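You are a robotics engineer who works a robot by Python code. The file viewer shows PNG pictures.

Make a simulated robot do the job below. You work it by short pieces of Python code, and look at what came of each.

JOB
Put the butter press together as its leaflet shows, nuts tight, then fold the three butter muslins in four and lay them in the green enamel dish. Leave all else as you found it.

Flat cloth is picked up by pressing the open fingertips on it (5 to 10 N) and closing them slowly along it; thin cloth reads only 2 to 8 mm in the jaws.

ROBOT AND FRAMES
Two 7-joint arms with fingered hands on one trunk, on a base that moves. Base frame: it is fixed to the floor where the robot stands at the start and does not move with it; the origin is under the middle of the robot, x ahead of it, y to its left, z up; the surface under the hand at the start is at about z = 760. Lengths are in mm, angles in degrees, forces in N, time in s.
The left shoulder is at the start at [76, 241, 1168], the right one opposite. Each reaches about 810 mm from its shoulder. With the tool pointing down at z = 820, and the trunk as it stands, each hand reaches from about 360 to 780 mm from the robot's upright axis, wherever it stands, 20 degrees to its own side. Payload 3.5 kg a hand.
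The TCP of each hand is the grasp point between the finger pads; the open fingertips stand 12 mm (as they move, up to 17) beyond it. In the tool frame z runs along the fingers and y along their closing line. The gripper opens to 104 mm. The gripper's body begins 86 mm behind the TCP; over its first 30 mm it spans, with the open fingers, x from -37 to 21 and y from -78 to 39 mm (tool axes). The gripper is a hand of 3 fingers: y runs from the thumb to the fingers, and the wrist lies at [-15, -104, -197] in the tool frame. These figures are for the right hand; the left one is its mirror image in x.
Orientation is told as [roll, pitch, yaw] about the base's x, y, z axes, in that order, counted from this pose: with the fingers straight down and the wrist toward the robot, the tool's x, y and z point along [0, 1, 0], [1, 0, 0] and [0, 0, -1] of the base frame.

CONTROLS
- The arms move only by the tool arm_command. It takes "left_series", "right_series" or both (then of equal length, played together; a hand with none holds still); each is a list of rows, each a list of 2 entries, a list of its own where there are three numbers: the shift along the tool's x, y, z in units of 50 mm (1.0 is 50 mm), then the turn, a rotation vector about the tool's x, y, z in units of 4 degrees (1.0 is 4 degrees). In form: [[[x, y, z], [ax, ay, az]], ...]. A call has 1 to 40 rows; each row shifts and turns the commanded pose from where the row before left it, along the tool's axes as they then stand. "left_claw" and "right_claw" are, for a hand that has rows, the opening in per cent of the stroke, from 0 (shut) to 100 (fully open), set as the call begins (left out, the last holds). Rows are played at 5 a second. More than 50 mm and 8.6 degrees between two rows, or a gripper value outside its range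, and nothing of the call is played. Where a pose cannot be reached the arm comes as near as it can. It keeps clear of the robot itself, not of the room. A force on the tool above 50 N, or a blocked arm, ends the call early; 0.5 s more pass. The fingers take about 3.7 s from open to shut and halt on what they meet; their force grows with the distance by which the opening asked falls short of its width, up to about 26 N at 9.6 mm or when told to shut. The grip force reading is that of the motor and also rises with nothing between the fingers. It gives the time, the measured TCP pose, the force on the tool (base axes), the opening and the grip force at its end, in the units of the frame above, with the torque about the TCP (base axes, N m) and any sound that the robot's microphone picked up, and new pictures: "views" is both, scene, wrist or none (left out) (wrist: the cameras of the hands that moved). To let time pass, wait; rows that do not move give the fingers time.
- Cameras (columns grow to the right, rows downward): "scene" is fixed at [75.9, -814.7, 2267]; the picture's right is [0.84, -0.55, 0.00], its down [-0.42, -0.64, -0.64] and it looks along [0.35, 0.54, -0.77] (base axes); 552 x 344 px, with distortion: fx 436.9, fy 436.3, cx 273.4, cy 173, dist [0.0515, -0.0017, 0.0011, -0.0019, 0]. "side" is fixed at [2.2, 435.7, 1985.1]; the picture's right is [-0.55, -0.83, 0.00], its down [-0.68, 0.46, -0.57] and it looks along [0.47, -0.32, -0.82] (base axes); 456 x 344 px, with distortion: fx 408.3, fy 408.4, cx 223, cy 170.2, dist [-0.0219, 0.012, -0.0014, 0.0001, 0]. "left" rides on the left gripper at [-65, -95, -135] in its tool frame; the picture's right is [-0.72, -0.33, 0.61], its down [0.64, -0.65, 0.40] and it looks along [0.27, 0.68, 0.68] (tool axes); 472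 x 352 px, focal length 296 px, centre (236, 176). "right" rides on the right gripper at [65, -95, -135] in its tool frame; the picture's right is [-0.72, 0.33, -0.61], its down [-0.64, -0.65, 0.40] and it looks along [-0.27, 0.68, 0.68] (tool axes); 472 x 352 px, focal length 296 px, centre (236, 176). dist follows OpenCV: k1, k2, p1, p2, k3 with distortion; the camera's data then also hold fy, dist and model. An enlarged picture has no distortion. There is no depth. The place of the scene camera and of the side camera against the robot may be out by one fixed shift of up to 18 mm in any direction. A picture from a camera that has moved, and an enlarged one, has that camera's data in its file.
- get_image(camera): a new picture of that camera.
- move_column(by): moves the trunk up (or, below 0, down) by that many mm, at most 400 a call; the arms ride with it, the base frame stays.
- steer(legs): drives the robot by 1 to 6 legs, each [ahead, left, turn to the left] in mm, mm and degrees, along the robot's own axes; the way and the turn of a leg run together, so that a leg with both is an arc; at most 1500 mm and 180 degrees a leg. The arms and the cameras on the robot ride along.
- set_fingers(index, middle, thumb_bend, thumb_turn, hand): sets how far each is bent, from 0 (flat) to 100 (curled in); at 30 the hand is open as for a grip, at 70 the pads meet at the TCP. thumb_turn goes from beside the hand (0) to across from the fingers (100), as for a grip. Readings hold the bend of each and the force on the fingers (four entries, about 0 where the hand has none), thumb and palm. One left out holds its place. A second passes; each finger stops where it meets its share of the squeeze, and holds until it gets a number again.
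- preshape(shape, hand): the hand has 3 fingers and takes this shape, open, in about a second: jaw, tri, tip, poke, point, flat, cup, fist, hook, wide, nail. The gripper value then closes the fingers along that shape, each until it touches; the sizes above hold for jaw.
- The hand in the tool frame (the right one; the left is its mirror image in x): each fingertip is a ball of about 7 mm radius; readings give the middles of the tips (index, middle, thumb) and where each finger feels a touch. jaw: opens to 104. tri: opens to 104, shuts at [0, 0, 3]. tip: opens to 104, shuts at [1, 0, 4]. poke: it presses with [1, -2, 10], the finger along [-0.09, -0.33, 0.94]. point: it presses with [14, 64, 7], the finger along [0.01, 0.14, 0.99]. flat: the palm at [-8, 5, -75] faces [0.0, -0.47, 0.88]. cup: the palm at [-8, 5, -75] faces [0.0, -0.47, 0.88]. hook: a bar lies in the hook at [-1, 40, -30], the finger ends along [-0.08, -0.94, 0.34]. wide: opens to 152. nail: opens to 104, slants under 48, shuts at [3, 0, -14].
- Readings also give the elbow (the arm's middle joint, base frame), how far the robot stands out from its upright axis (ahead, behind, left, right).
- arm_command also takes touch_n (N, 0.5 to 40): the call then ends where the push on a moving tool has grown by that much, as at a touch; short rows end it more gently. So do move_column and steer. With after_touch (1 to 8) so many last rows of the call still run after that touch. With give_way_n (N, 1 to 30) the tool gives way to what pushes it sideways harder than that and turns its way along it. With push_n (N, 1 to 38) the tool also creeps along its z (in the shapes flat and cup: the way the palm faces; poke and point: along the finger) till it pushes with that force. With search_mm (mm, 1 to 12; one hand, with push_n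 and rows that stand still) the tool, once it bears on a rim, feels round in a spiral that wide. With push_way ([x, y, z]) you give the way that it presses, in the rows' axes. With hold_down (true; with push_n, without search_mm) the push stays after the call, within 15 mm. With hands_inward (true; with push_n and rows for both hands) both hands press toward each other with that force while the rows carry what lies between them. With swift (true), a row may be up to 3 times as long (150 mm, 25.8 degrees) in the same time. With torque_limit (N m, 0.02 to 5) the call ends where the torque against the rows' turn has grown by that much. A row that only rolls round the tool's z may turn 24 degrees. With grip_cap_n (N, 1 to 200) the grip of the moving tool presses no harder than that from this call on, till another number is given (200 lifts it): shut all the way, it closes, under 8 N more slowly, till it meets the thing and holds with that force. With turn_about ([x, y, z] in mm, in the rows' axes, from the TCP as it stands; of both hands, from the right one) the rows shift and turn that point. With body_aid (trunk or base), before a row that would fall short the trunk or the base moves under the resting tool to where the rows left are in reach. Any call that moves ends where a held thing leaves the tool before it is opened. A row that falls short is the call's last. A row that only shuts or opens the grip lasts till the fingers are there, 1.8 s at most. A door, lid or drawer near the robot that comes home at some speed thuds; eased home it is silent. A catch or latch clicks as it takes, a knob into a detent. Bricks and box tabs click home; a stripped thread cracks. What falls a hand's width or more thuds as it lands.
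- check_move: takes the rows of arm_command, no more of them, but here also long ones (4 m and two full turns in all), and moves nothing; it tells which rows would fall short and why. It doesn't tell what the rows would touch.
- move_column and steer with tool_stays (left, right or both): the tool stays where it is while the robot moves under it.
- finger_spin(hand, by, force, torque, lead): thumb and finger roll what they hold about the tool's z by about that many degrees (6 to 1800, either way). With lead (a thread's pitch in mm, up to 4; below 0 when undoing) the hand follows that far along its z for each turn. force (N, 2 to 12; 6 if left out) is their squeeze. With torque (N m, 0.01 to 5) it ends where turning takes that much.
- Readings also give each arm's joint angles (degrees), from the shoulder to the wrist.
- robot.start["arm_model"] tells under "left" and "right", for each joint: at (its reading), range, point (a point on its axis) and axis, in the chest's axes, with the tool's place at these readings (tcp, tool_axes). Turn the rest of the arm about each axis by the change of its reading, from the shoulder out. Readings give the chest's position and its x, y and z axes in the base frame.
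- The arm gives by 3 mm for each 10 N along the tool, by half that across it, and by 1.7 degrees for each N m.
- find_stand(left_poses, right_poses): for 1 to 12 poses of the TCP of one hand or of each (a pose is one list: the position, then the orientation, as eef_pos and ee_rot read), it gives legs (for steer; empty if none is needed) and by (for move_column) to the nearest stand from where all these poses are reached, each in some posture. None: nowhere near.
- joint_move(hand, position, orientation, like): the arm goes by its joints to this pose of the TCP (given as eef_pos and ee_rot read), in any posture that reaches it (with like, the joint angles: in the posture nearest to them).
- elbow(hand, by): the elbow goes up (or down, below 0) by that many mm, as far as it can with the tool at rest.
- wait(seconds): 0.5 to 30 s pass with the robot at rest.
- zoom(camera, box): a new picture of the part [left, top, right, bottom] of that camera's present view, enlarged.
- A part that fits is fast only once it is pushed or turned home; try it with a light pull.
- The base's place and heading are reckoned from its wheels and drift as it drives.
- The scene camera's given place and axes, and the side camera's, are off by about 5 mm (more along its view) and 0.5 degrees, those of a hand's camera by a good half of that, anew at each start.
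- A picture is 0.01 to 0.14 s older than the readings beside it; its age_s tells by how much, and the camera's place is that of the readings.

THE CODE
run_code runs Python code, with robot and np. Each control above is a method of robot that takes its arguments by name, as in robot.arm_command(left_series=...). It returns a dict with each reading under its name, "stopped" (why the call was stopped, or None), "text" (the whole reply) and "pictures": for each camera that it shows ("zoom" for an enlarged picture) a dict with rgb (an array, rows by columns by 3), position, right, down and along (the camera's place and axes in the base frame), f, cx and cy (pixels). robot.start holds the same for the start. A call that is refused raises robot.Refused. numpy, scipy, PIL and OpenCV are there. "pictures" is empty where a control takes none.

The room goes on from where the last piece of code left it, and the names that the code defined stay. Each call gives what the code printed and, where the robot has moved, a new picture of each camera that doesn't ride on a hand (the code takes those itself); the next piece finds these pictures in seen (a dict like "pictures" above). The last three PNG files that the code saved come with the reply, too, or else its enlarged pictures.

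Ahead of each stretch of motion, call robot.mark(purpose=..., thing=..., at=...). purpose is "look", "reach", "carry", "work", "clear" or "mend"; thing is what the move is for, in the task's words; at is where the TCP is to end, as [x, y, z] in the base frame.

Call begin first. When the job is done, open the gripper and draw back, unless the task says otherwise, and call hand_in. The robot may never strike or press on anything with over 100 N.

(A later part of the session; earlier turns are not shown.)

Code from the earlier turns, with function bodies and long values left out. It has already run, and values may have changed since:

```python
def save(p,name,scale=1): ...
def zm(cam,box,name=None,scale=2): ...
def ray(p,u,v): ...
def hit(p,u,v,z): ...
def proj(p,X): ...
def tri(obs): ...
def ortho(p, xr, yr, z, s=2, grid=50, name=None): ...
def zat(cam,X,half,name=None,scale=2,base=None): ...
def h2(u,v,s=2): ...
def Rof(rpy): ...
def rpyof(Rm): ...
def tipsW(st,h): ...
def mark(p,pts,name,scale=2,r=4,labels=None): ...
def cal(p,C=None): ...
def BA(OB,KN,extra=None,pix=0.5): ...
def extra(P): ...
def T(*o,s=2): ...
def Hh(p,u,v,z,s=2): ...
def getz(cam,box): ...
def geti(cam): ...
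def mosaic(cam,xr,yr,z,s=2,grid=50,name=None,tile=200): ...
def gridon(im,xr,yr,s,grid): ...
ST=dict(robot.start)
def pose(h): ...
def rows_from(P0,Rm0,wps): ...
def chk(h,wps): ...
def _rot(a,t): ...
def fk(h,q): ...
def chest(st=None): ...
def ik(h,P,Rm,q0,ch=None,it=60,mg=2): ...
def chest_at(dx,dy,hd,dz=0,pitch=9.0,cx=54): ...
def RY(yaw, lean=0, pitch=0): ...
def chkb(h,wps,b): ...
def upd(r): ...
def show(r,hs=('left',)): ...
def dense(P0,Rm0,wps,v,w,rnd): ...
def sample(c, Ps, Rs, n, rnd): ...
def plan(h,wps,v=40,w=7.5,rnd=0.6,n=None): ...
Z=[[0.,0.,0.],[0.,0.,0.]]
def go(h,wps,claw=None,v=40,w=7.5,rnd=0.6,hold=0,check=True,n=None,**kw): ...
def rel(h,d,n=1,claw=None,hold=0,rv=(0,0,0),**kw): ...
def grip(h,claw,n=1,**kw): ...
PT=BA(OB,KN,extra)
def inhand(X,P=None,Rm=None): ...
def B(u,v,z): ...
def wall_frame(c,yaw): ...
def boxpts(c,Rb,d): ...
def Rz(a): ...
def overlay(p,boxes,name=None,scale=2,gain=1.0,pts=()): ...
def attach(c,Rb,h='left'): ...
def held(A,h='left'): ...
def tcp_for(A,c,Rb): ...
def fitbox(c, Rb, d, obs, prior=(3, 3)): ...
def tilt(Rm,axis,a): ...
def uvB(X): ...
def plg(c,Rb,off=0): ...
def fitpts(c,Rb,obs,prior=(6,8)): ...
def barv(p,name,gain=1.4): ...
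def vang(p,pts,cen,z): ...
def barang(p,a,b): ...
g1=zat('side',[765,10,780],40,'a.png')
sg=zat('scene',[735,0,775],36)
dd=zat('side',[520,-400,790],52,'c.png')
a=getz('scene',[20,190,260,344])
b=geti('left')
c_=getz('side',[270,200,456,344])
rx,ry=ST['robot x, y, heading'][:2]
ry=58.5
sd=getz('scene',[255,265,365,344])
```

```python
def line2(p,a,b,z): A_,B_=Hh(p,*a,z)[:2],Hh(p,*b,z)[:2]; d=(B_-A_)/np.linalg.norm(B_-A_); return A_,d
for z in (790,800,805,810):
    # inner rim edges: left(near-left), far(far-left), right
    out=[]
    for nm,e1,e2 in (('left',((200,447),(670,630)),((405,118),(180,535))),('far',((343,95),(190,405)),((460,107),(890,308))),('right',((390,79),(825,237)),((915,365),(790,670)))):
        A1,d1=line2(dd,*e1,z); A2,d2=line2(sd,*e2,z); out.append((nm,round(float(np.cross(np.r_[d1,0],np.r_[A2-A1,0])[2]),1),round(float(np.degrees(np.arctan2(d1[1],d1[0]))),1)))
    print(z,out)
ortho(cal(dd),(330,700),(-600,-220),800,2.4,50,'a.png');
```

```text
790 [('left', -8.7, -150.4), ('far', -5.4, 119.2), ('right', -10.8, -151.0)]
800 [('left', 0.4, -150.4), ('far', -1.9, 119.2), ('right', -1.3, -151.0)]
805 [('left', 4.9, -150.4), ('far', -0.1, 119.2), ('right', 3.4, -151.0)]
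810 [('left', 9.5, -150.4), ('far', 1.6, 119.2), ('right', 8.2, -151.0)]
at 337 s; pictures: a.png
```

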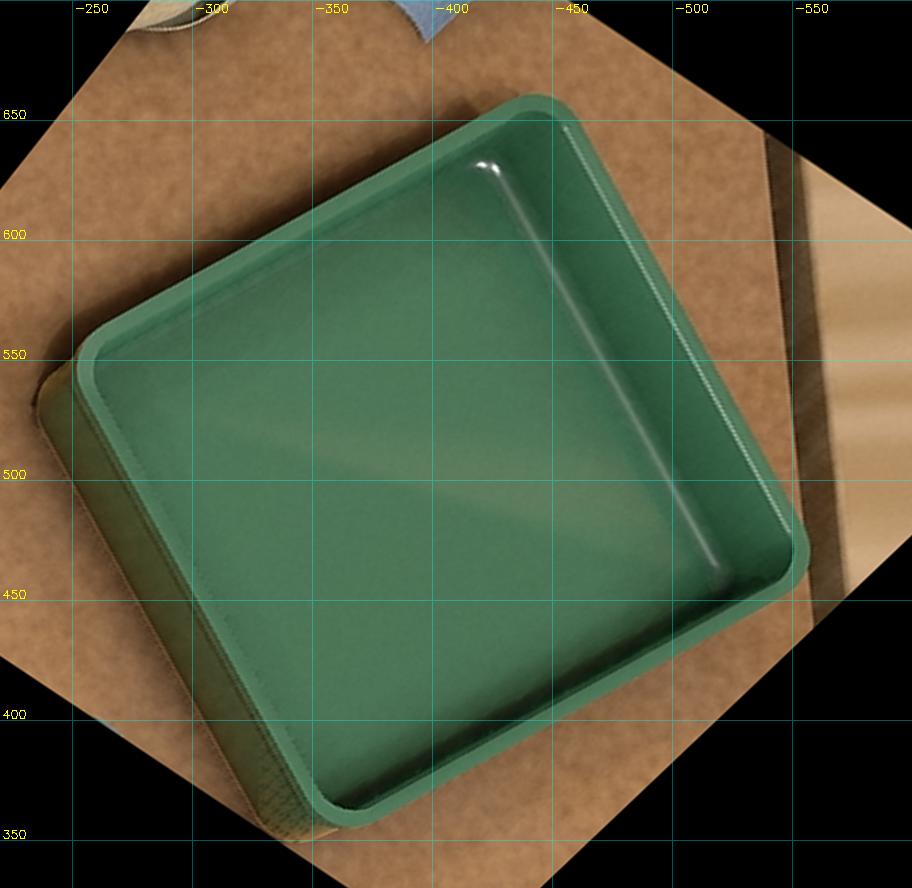

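```python
DC=np.array([508,-404.5,765.]); DY=29.2
def plan2(wl,wr,v=40,w=7.5,rnd=0.6,n=None):
    # wl, wr: equally many waypoints; both hands pass them at the same time
    D={}
    for h,wp in (('left',wl),('right',wr)):
        if wp is None: continue
        P,Rm=pose(h); wp2=[]; last=Rm
        for q,r_ in wp: last=last if r_ is None else r_; wp2.append((q,last))
        D[h]=dense(P,Rm,wp2,v,w,rnd)
    c=np.r_[0,np.cumsum(np.max([np.diff(d[0]) for d in D.values()],0))]
    n=n or int(np.ceil(c[-1]+4*rnd))
    S={h:sample(c,d[1],d[2],n,rnd) for h,d in D.items()}
    return {h+'_series':rows_from(*pose(h),S[h]) for h in D},S
def go2(wl,wr,cl=None,cr=None,v=40,w=7.5,rnd=0.6,hold=0,n=None,dry=False,force=False,**kw):
    a,S=plan2(wl,wr,v,w,rnd,n)
    for k in a: a[k]=a[k]+[Z]*hold
    t=robot.check_move(**a)['text']
    if not t.startswith('every row'):
        print('CHECK:',[l for l in t.split('\n') if 'fingertips' not in l])
        if not force: return None
    if dry: print('ok',len(list(a.values())[0]),'rows'); return S
    if cl is not None: a['left_claw']=float(cl)
    if cr is not None: a['right_claw']=float(cr)
    r=upd(robot.arm_command(**a,**kw)); show(r,tuple(S)); print('elbows',r['left_elbow'],r['right_elbow']); return r
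Pl,Rl=pose('left'); Pr,Rr=pose('right')
robot.mark(purpose='clear',thing='butter press',at=[470,-130,945])
r=go2([(Pl+[25,25,8],RY(-78)),([430,150,955],RY(-45)),([490,190,950],RY(-5))],[(Pr+[0,-12,30],None),([380,-80,890],RY(50)),([480,-60,945],RY(10))],v=[20,35,35])
r=upd(robot.preshape(shape='jaw',hand='left')); r=upd(robot.preshape(shape='jaw',hand='right'))
da=zat('side',[365,150,840],48,'a.png'); sa=zat('scene',[365,150,840],48,'b.png'); da['cam']='side'; sa['cam']='scene'
```

```text
t 340.6 stopped: None
left pos [490.0, 189.0, 950.9] rot [0.1, 0.0, -4.9] F [-0.1, -0.8, 0.1] T [0.12, 0.0, 0.03] gap 43.0 gf 0.1 tips [[-0.2, 27.9, 3.7], [9.0, -3.1, -47.3], [0.2, -29.3, 3.5]] ff [0.1, 0.1, 0.0, 0.0, 0.1, 0.0] q [108.9, 37.4, -106.8, 110.0, 56.7, -65.5, 78.3]
right pos [480.0, -56.9, 937.0] rot [-2.5, 0.9, 10.6] F [0.1, 0.7, -0.3] T [-0.1, -0.01, -0.03] gap 95.9 gf 0.1 tips [[13.3, 62.0, -0.5], [-10.5, -6.3, -57.0], [17.0, 31.8, -27.1]] ff [0.1, 0.1, 0.1, 0.0, 0.1, 0.0] q [62.1, 27.2, -50.7, 110.3, 33.4, -95.4, 44.8]
left joints allow a turn about the tool's z of: [150.0, -150.0] | right joints allow a turn about the tool's z of: [150.0, -150.0]
elbows [271.0, 460.0, 1208.0] [252.0, -300.0, 1019.0]
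at 344 s; pictures: scene, side, a.png, b.png
```

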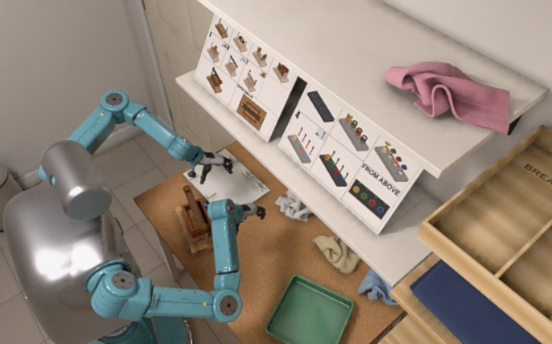

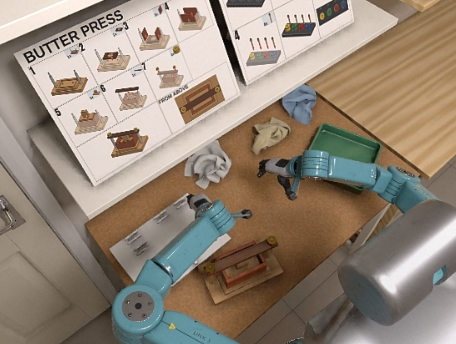

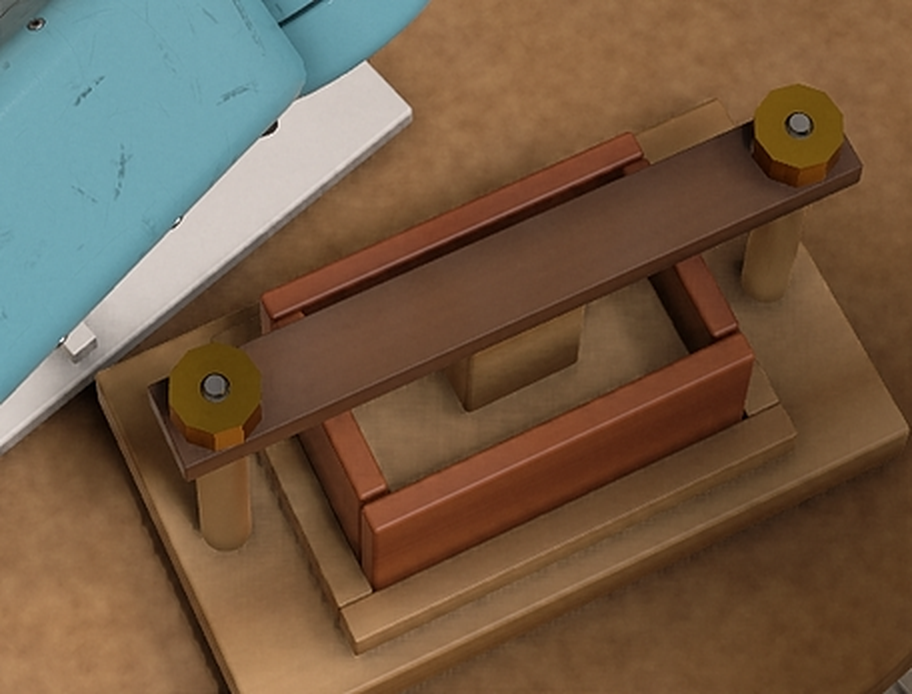

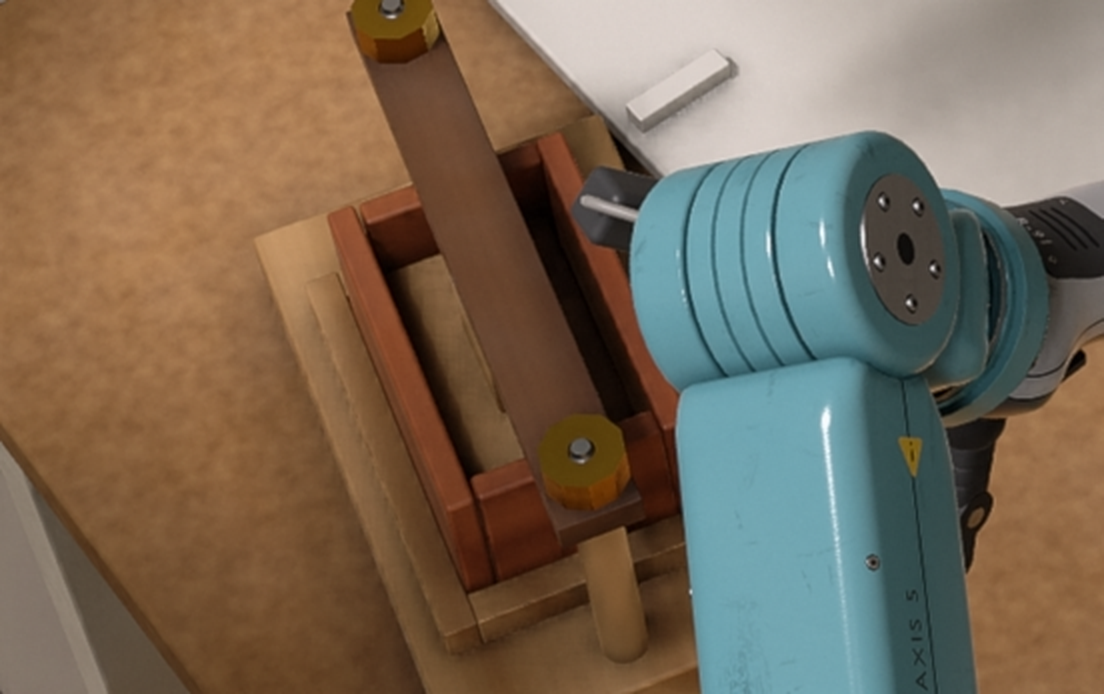

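```python
print('tray corner',Hh(da,411,108,770.5),'nuts',T((da,799,123),(sa,581,447)),T((da,215,384),(sa,391,4)))
robot.mark(purpose='reach',thing='grey butter muslin',at=[700,66,775])
r=upd(robot.move_column(by=-90)); show(r,('left','right')); print(r['chest position'],r['chest axes'],r['trunk travel left (down, up)'],r['left_elbow'],r['right_elbow'])
a=getz('scene',[20,190,260,344]); overlay(a,[],'a.png',gain=1.3)
```

```text
tray corner [472.3 106.4 770.5] nuts (array([351.7,  48.6, 904.9]), array([0.1, 0.1])) (array([380.2, 239.9, 904.6]), array([0.2, 0.2]))
t 346.2 stopped: None
left pos [489.4, 189.3, 862.4] rot [0.0, 0.0, -5.0] F [0.0, -0.3, 0.4] T [0.07, 0.02, 0.01] gap 98.1 gf 0.0 tips [[-5.9, 56.0, 4.5], [11.0, 59.3, 4.2], [-0.2, -59.6, 0.8]] ff [0.0, 0.0, 0.0, 0.1, 0.1, 0.0] q [79.7, 37.8, -64.8, 117.9, 42.8, -91.6, 63.1]
right pos [479.9, -56.4, 848.8] rot [-2.4, 0.8, 10.6] F [-0.4, 0.0, -0.1] T [0.02, -0.07, -0.01] gap 97.0 gf 0.0 tips [[6.8, 58.8, 2.9], [-11.0, 59.1, 4.5], [0.6, -60.0, 1.0]] ff [0.1, 0.0, 0.0, 0.0, 0.1, 0.0] q [56.2, 20.1, -38.3, 118.2, 23.7, -105.9, 36.6]

[30.1, 58.2, 1083.6] [[0.9694, 0.0011, -0.2454], [-0.0011, 1.0, 0.0001], [0.2454, 0.0002, 0.9694]] [-178.0, 576.0] [286.0, 463.0, 984.0] [261.0, -269.0, 879.0]
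at 347 s; pictures: scene, side, a.png
```

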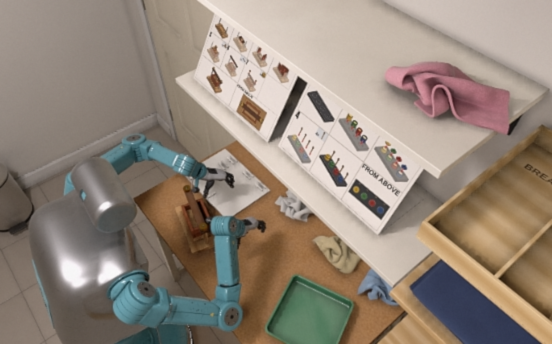

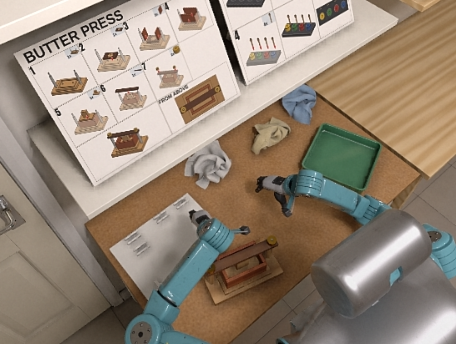

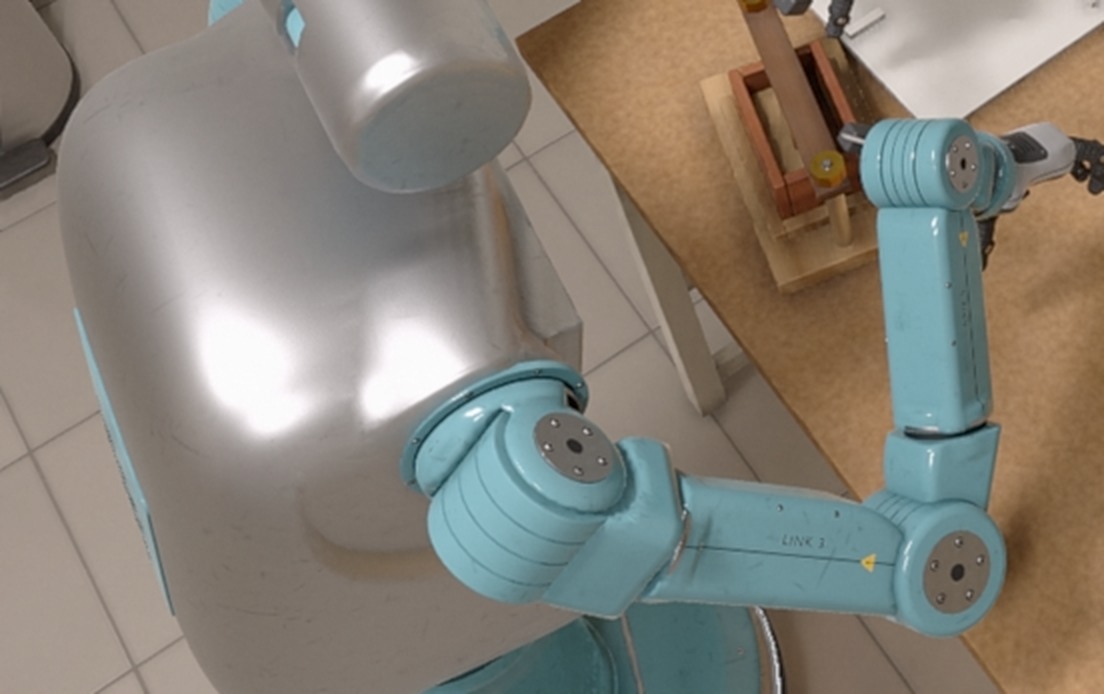

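```python
r=upd(robot.elbow(hand='right',by=110)); print(r['right_elbow'],r['right_joint angles'])
r=upd(robot.steer(legs=[[80,-80,0]])); show(r,('left','right')); print(r['robot x, y, heading'],r['chest position'],r['left_elbow'],r['right_elbow'])
Lp=geti('left'); Rp=geti('right'); overlay(Lp,[],'a.png',pts=[PT[n] for n in('g1','g2','g3','g4')]); overlay(Rp,[],'b.png',pts=[PT[n] for n in('g1','g2','g3','g4')]);
```

```text
[293.0, -340.0, 987.0] [81.4, 36.5, -69.9, 118.1, 42.8, -89.4, 61.4]
t 351.9 stopped: None
left pos [566.5, 111.0, 860.6] rot [0.1, 0.2, -4.9] F [0.2, 0.3, 0.5] T [-0.02, 0.07, -0.04] gap 98.1 gf 0.1 tips [[-5.9, 56.0, 4.5], [11.0, 59.3, 4.2], [-0.2, -59.6, 0.8]] ff [0.0, 0.1, 0.0, 0.0, 0.1, 0.0] q [79.7, 37.7, -65.0, 117.8, 42.7, -91.4, 63.2]
right pos [557.3, -134.6, 846.7] rot [-2.4, 1.0, 10.7] F [0.3, 0.6, -0.4] T [-0.08, 0.0, -0.03] gap 97.0 gf 0.1 tips [[6.8, 58.8, 2.9], [-11.0, 59.1, 4.5], [0.6, -60.0, 1.0]] ff [0.0, 0.1, 0.0, 0.0, 0.0, 0.0] q [81.2, 36.5, -69.6, 118.1, 42.8, -89.5, 61.2]

[20.0, -19.7, 0.3] [107.4, -20.8, 1083.6] [362.0, 385.0, 984.0] [370.0, -418.0, 987.0]
at 353 s; pictures: scene, side, a.png, b.png
```

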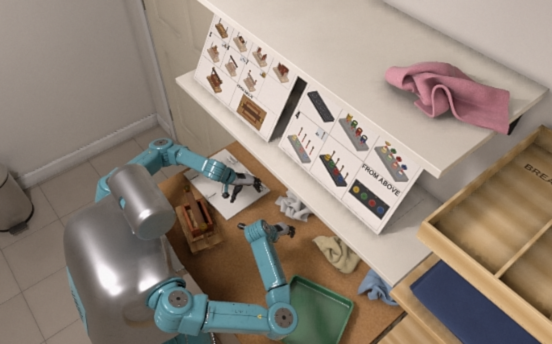

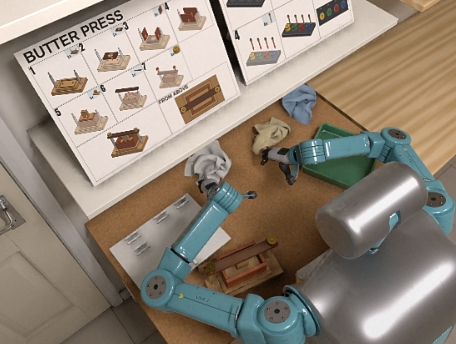

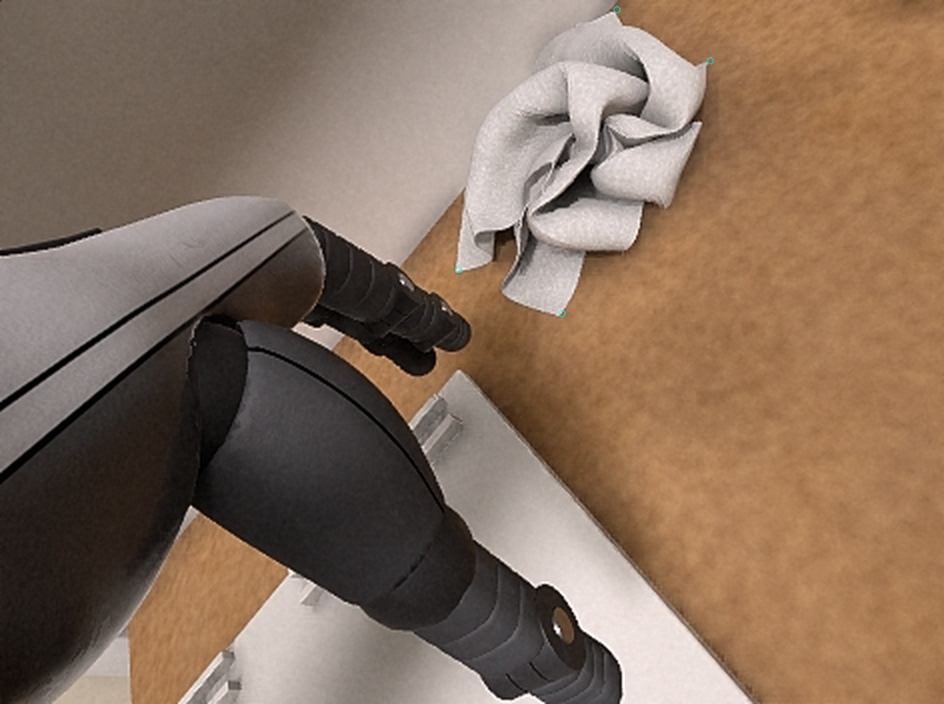

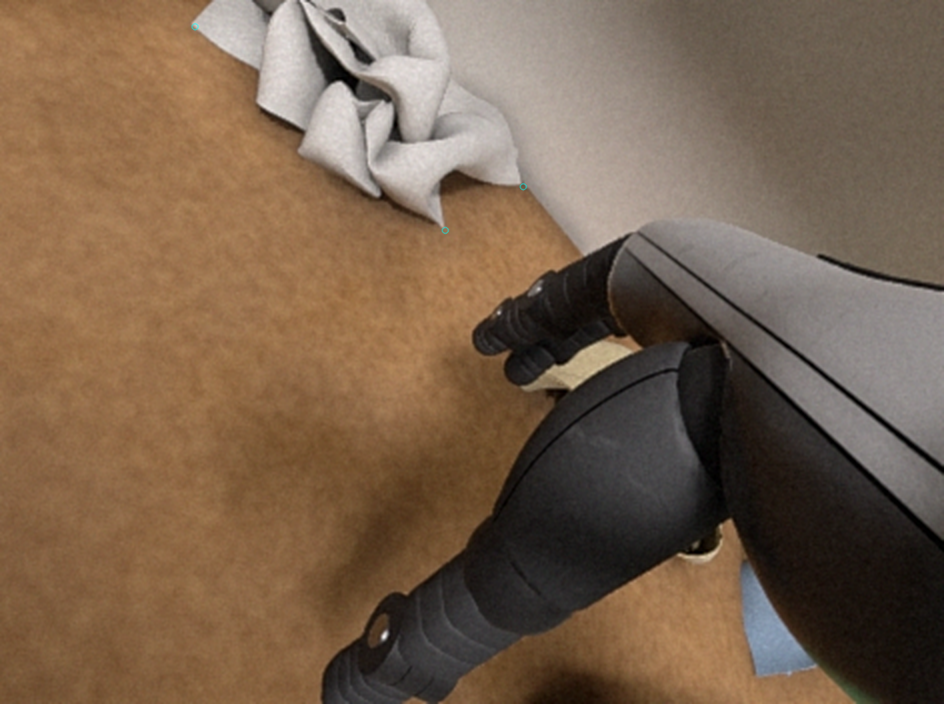

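```python
pl=geti('left'); pr=geti('right'); ps=geti('scene'); pd=geti('side')
save(pl,'l.png',2); save(pr,'r.png',2); save(ps,'s.png',2)
```

```text
at 356 s; pictures: l.png, r.png, s.png
```

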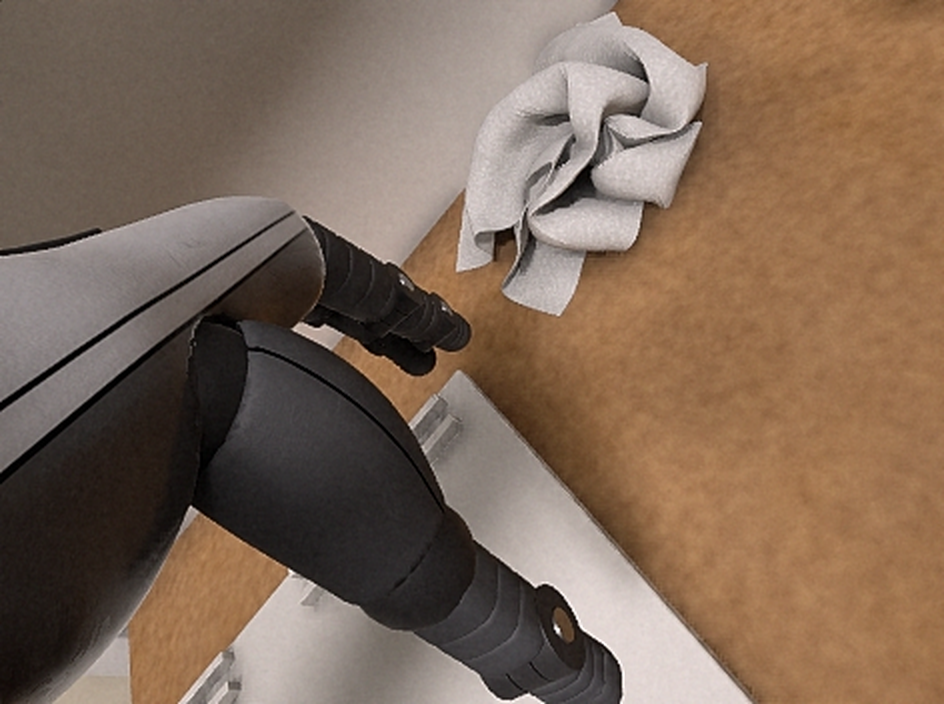

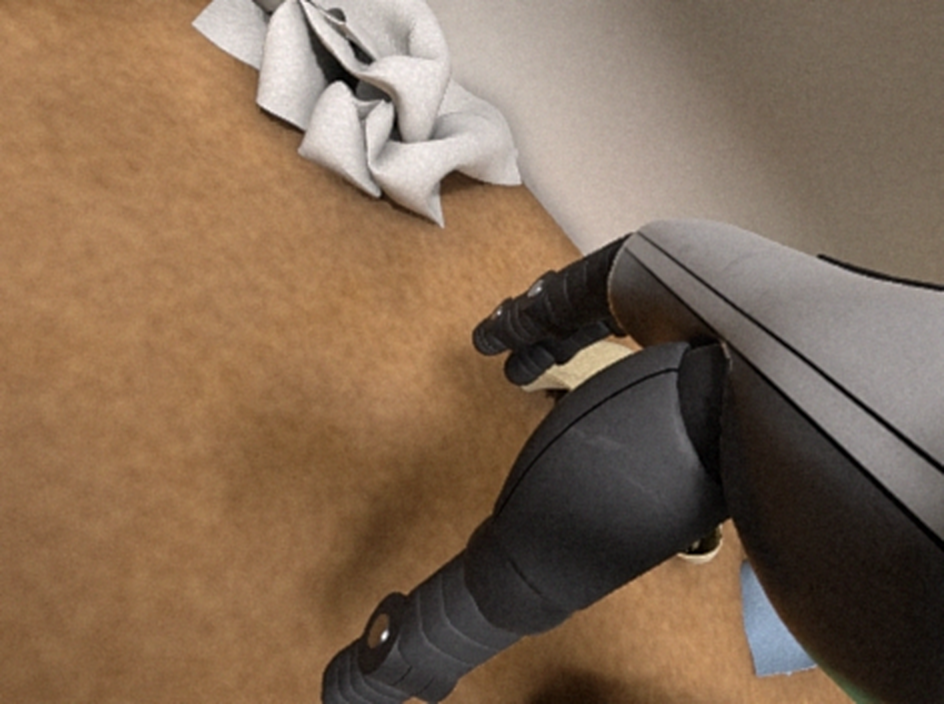

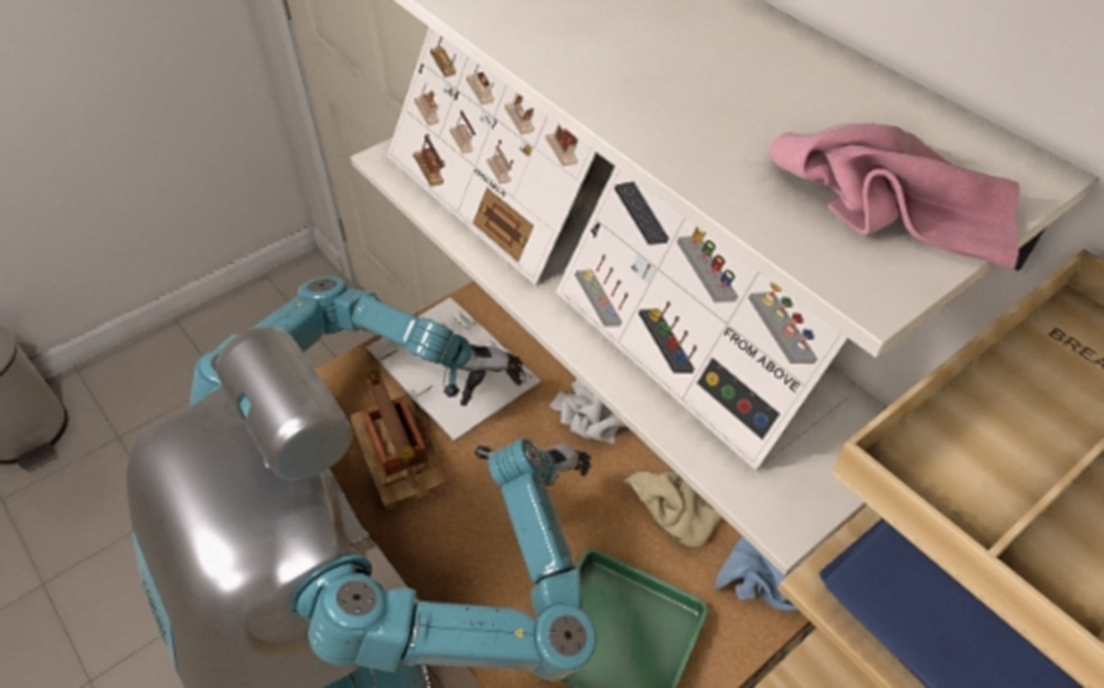

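```python
zl=getz('left',[205,0,415,165]); zl['cam']='left'; save(zl,'zl.png',2)
zr=getz('right',[85,0,275,135]); zr['cam']='right'; save(zr,'zr.png',2)
print(zl['rgb'].shape, zr['rgb'].shape)
im=mosaic('side',(200,900),(-600,300),760,1.2,50,'m.png')
print(PT)
print(ST['text'])
```

```text
(352, 472, 3) (352, 472, 3)
{'ph_far': array([612. , 245.3, 782.1]), 'ph_near': array([532.3, 237.9, 782.1]), 'flower': array([572.1, 241.6, 782.7]), 'nut_far': array([632.8, 168.7, 784.3]), 'nut_near': array([575.7, 174.2, 784.4]), 'bh_l': array([467.3, 321.8, 797.2]), 'bh_r': array([495.3, 130.6, 783.9]), 'g1': array([681. ,  74.7, 761. ]), 'g2': array([771.7, 105.5, 760.8]), 'g3': array([840.2, -84.1, 761.3]), 'g4': array([738. , -75. , 760.6]), 'pinL': array([337.6, 192.6, 805.5]), 'pinR': array([346. , 112.7, 805.7]), 'postR': array([352.1,  56.4, 904.1]), 'isl_fl': array([367.1, 209.6, 798. ]), 'isl_fr': array([378.1, 101.2, 798.1]), 'isl_nr': array([316. ,  95. , 797.2]), 'isl_nl': array([304. , 203.2, 798.1]), 'base_fl': array([392.9, 271.8, 783.5]), 'base_fr': array([417.1,  45.9, 782.6]), 'tray_nr': array([471.6, 106.2, 770.5]), 'sw1_a': array([672.3, 205.2, 834.2]), 'sw1_b': array([681.7, 144.9, 833.9]), 'sw2_a': array([662.7, 288.2, 832.7]), 'sw2_b': array([671.4, 227. , 833.1]), 'lw1_b': array([611.3, 300.2, 833.8]), 'lw1_a': array([594.3, 428.2, 833. ]), 'lw2_b': array([660.5, 307.5, 834. ]), 'lw2_a': array([644. , 435.6, 830.6]), 'pl_nl': array([503.1, 388.8, 780.5]), 'pl_nr': array([522.6, 287.5, 777.7]), 'pl_fr': array([580.2, 298.2, 778.3]), 'hd_fl': array([547.8, 364.7, 832.3]), 'hd_fr': array([554.7, 326.4, 832.5]), 'hd_nr': array([536.1, 323.5, 831.1]), 'hd_nl': array([528.6, 361.8, 831.1]), 'pp_fl': array([622.9, 275.7, 780.3]), 'pp_fr': array([627.7, 217.1, 781.3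]), 'pp_nl': array([517.3, 265.9, 781. ]), 'pp_nr': array([522. , 206.7, 781.8]), 'postL': array([331.6, 248.9, 904.8]), 'shL': array([331.3, 249.1, 876.7]), 'shR': array([351.4,  56.3, 877.8])}
t: 0.0
left_eef_pos: [416.6, 248.3, 962.1]
left_ee_rot: [0.0, 0.1, -0.1]
left_ft_force: [0.0, 0.0, 0.0]
left_ft_torque: [0.0, 0.0, 0.0]
left_finger_gap: 103.7
left_finger_force: 0.0
left_shape: jaw
left_bend: [30.0, 30.0, 30.0, 97.0]
left_finger forces: [0.0, 0.0, 0.0, 0.1, 0.1, 0.0]
left_fingertips: [[-5.9, 58.4, 2.3], [11.8, 58.5, 4.1], [0.1, -59.6, 2.2]]
left_joint angles: [32.3, 36.8, -11.3, 143.4, 35.4, -114.8, 39.2]
left_elbow: [199.0, 417.0, 955.0]
right_eef_pos: [558.2, -136.6, 955.0]
right_ee_rot: [-0.1, 0.0, 0.1]
right_ft_force: [0.0, 0.0, 0.0]
right_ft_torque: [0.0, 0.0, 0.0]
right_finger_gap: 103.7
right_finger_force: 0.1
right_shape: jaw
right_bend: [30.0, 30.0, 30.0, 97.0]
right_finger forces: [0.0, 0.0, 0.1, 0.1, 0.0, 0.1]
right_fingertips: [[6.2, 57.4, 3.1], [-11.3, 59.1, 3.9], [-0.1, -59.2, 2.2]]
right_joint angles: [65.6, 28.2, -50.0, 107.9, 33.2, -97.8, 52.5]
right_elbow: [317.0, -364.0, 1032.0]
trunk travel left (down, up): [-266.0, 489.0]
robot x, y, heading: [2.4, -0.5, -0.2]
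stands out: [630.0, 240.0, 490.0, 440.0]
chest position: [56.4, 0.0, 1171.5]
chest axes: [[0.9877, 0.0, -0.1566], [0.0, 1.0, 0.0], [0.1566, 0.0, 0.9877]]
at 368 s; pictures: zl.png, zr.png, m.png
```

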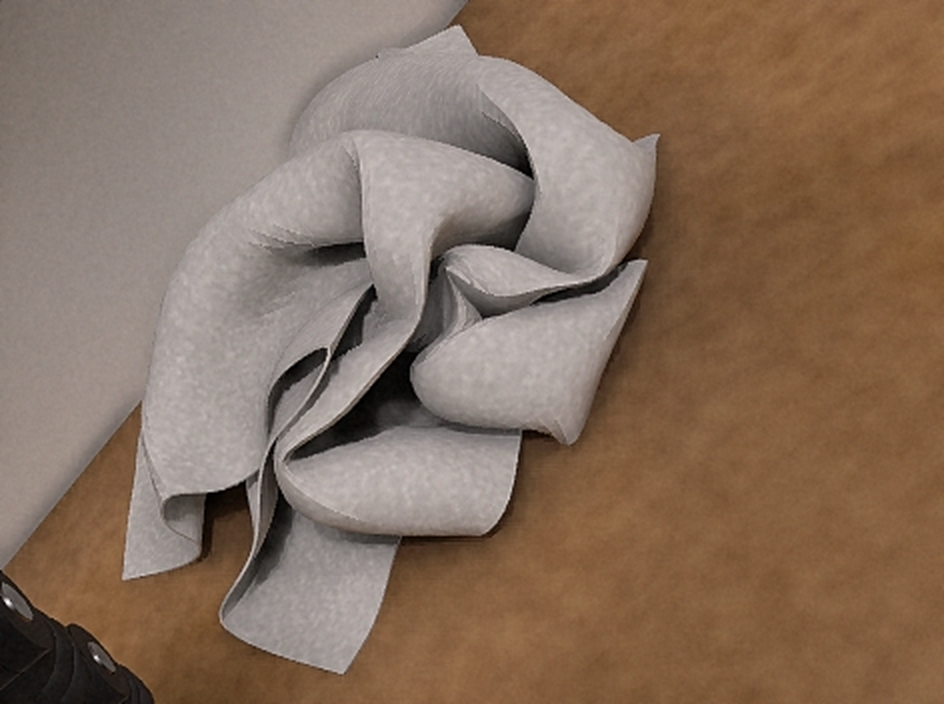

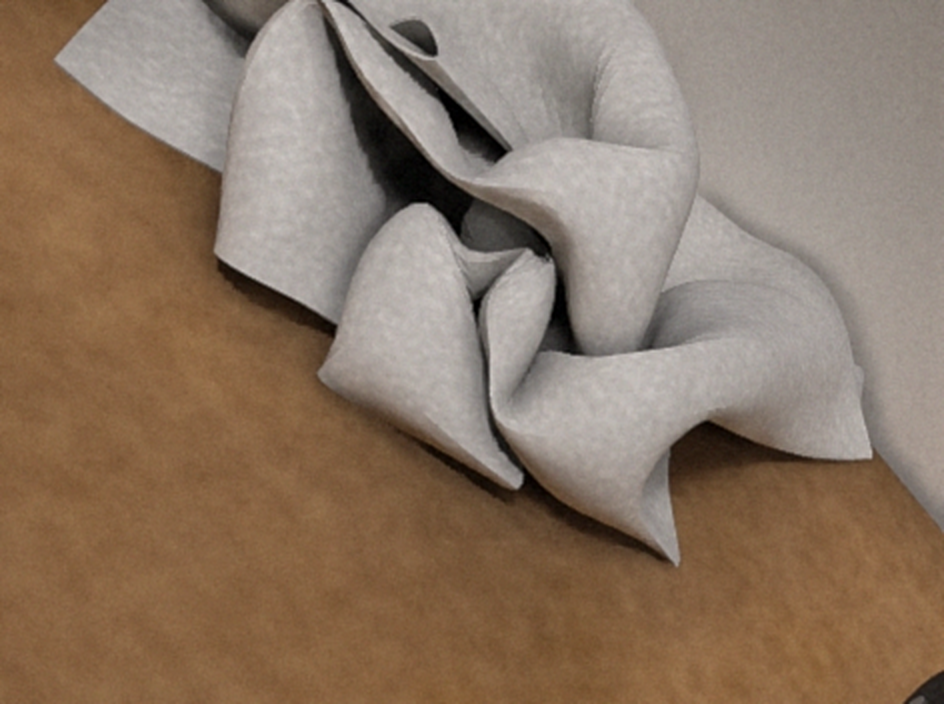

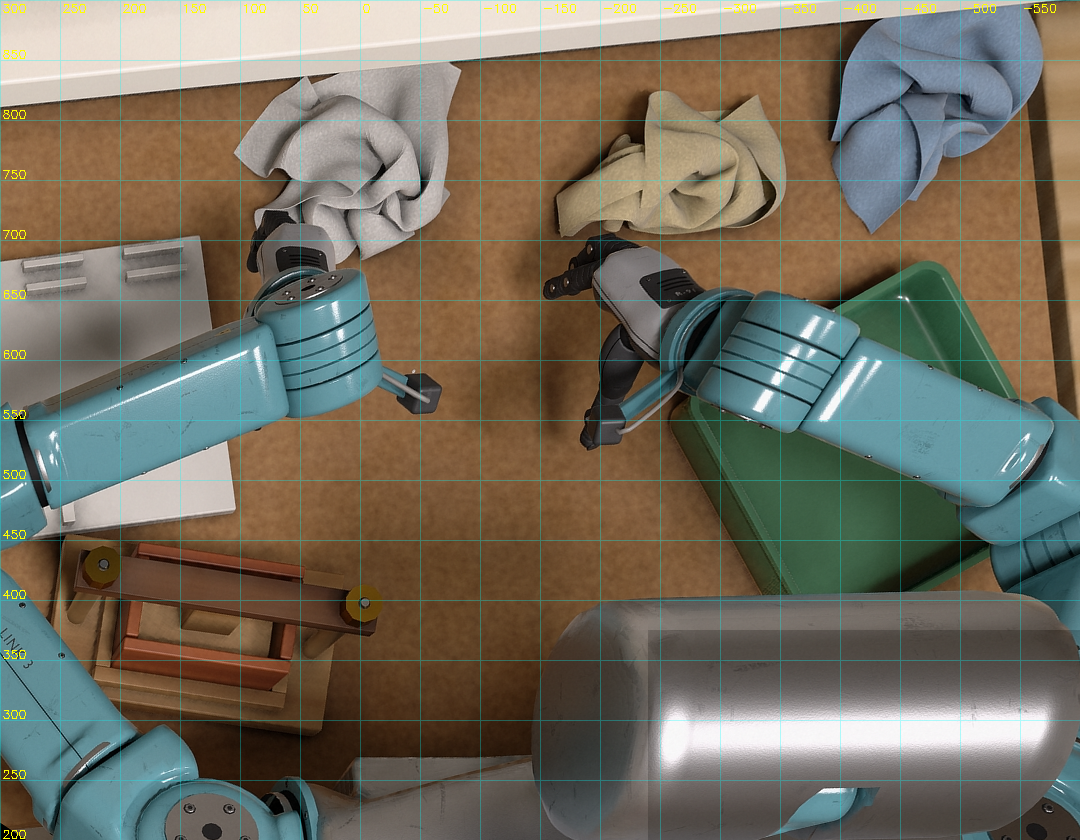

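```python
print('g1',T((zl,344,673),(zr,55,62)))
print('g4',T((zl,659,134),(zr,678,565)))
print('fold tip',T((zl,490,533),(zr,216,254)))
print('fold apex',T((zl,278,455),(zr,318,0)))
print('fold2 tip',T((zl,570,443),(zr,318,375)))
print('fold2 tipR',T((zl,646,261),(zr,520,487)))
print('edge kink',T((zl,612,272),(zr,500,422)))
print('arch',T((zl,480,85),(zr,745,338)))
for uv in [(220,620),(280,655),(380,600),(400,540),(300,540),(250,590)]: print(uv,Hh(zl,*uv,761).round(1))
for uv in [(620,535),(560,497),(672,500),(668,450)]: print(uv,Hh(zr,*uv,762).round(1))
zs=zat('side',np.array([740,-40,775.]),28,'zs.png'); zs['cam']='side'
zc=zat('scene',np.array([730,10,775.]),34,'zc.png'); zc['cam']='scene'
print(robot.start['arm_model']['left'])
```

```text
g1 (array([681.5,  76.1, 759.8]), array([0., 0.]))
g4 (array([737.9, -73.5, 760.6]), array([0.2, 0.2]))
fold tip (array([677.3,  28.4, 764.5]), array([0.5, 0.5]))
fold apex (array([706.1,  50.4, 802. ]), array([0.7, 0.7]))
fold2 tip (array([682.9,   0.7, 760.6]), array([0., 0.]))
fold2 tipR (array([700.1, -40.7, 769.1]), array([0.4, 0.4]))
edge kink (array([692.9, -30. , 781.6]), array([0.7, 0.7]))
arch (array([746.8, -44.8, 805.8]), array([1.3, 1.3]))
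(220, 620) [726.6  91.8 761. ]
(280, 655) [700.5  85.3 761. ]
(380, 600) [689.5  57.4 761. ]
(400, 540) [699.4  43.5 761. ]
(300, 540) [726.3  61.3 761. ]
(250, 590) [726.5  80.2 761. ]
(620, 535) [726.1 -60.1 762. ]
(560, 497) [717.6 -45.7 762. ]
(672, 500) [750.2 -60.3 762. ]
(668, 450) [761.5 -49.7 762. ]
{'at': [32.34, 36.82, -11.27, 143.4, 35.43, -114.79, 39.19], 'range': [[-66.0, 170.0], [-23.0, 147.0], [-147.0, 147.0], [2.0, 144.0], [-164.0, 164.0], [-115.0, 115.0], [-172.0, 172.0]], 'point': [[20.0, 173.5, 0.0], [20.0, 240.5, 0.0], [58.7, 294.7, -61.2], [174.8, 416.8, -191.8], [219.4, 372.3, -122.5], [254.9, 263.5, 28.3], [294.4, 263.5, -10.0]], 'axis': [[0.0, -1.0, 0.0], [0.8449, 0.0, 0.5349], [-0.4282, -0.5993, 0.6763], [0.1493, -0.7851, -0.6011], [-0.1876, 0.5744, -0.7968], [-0.4411, -0.774, -0.4542], [-0.7181, 0.0009, 0.6959]], 'slides': [False, False, False, False, False, False, False], 'tcp': [388.5, 248.3, -150.4], 'tool_axes': [[0.0018, 1.0, 0.0005], [0.988, -0.0018, 0.1547], [0.1547, 0.0002, -0.988]]}
at 371 s; pictures: zs.png, zc.png
```

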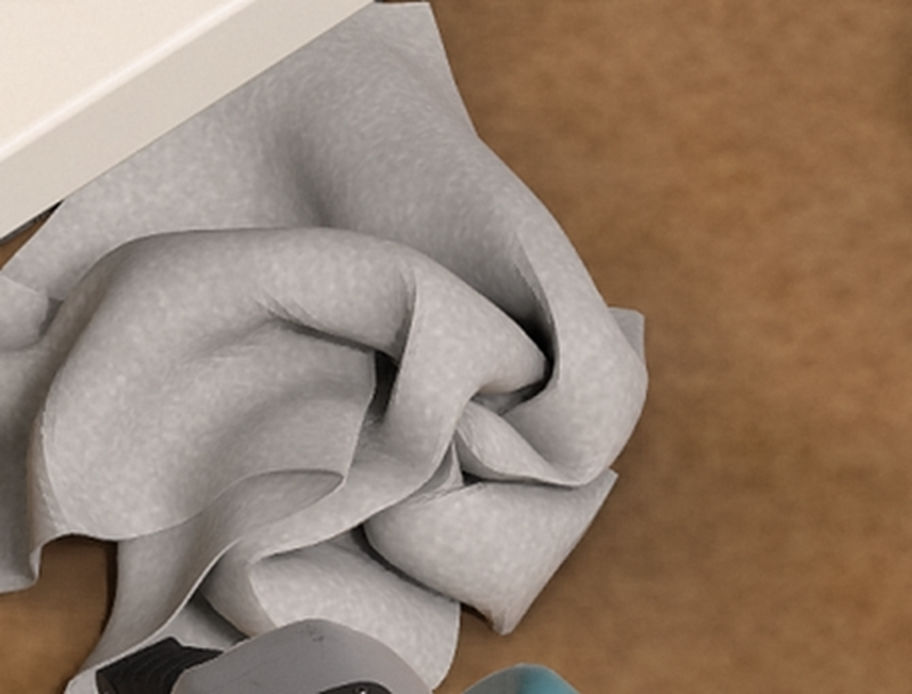

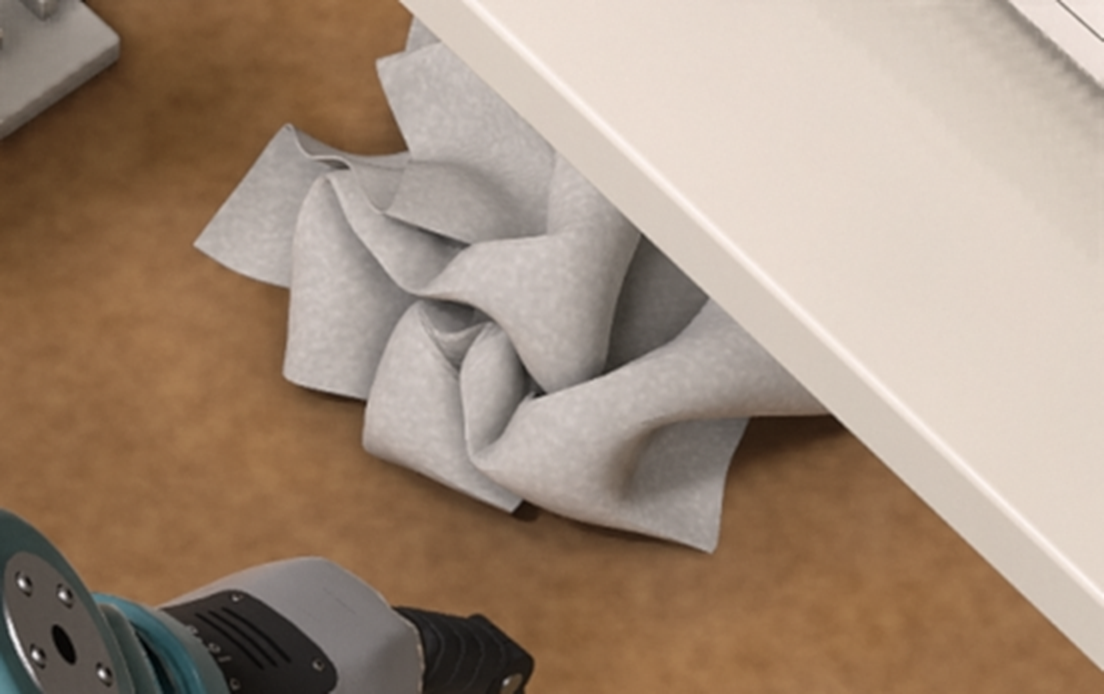

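```python
def dirv(a): return np.array([np.cos(np.radians(a)),np.sin(np.radians(a)),0.])
YL,YR=9,56
PL=np.array([711.5,70.5,777.]); PR=np.array([747.5,-46.3,777.])
aL=PL-24*dirv(YL)+5*dirv(YL+90); aR=PR-24*dirv(YR)-7*dirv(YR+90)
wl=[(aL+[-25,5,55],RY(YL)),(aL+[0,0,2],RY(YL))]
wr=[(aR+[-25,-15,55],RY(YR)),(aR+[0,0,2],RY(YR))]
for h,P_,R_ in (('left',PL,RY(YL)),('right',PR,RY(YR))):
    print(h,ik(h,P_,R_,ST[h+'_joint angles']))
S=go2(wl+[(PL,RY(YL))],wr+[(PR,RY(YR))],dry=True,v=[35,15,10])
if S is not None:
    robot.mark(purpose='reach',thing='grey butter muslin',at=[float(v) for v in PL])
    r=go2(wl,wr,cl=26,cr=26,v=[30,12],w=6)
    pl=geti('left'); pr=geti('right'); save(pl,'l.png',2); save(pr,'r.png',2)
    zc=zat('scene',np.array([730,10,775.]),34,'zc.png'); zc['cam']='scene'
```

```text
left (array([ 80.7,  13.3, -69.7,  67.8,  31.3, -74.8,  61.6]), 0.02123406629383551, 0.0030877401561840235, array([404.8, 263.6, 968.2]))
right (array([ 92.4,  -9.9, -67.8,   4. ,  94.6, -54.8, -53.9]), 17.224624819162024, 0.21711130030990378, array([ 415.8, -182.1, 1029.3]))
CHECK: ['right hand would fall short: row 12, 13, 14 (row 12: the arm is stretched; short by 6.0 mm and 0.0 degrees; the last pose is in reach with the trunk moved by -150.0 mm; with body_aid the robot looks for a place from which the rows are in reach)']
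at 373 s; pictures: scene, side
```

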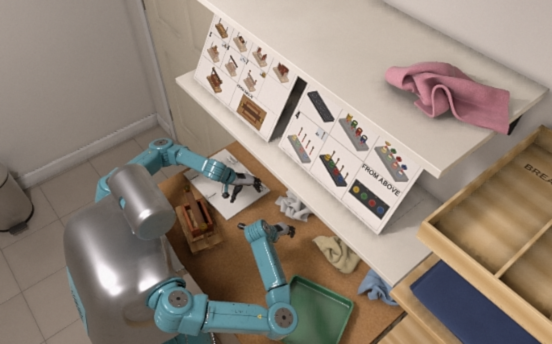

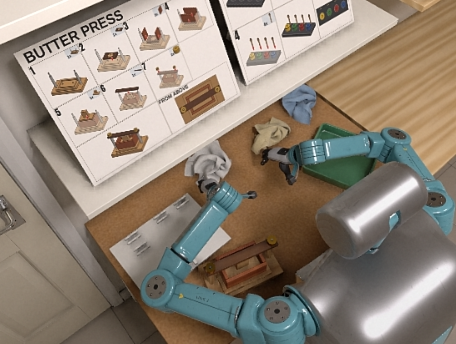

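```python
m1=mosaic('scene',(-100,900),(-900,200),760,0.9,100,'m1.png',tile=250)
m2=mosaic('side',(-100,900),(-1000,100),760,0.9,100,'m2.png',tile=250)
z3=zat('scene',np.array([170,-60,760.]),70,'z3.png'); z3['cam']='scene'
print(ST['stands out'])
```

```text
[630.0, 240.0, 480.0, 470.0]
at 390 s; pictures: m1.png, m2.png, z3.png
```

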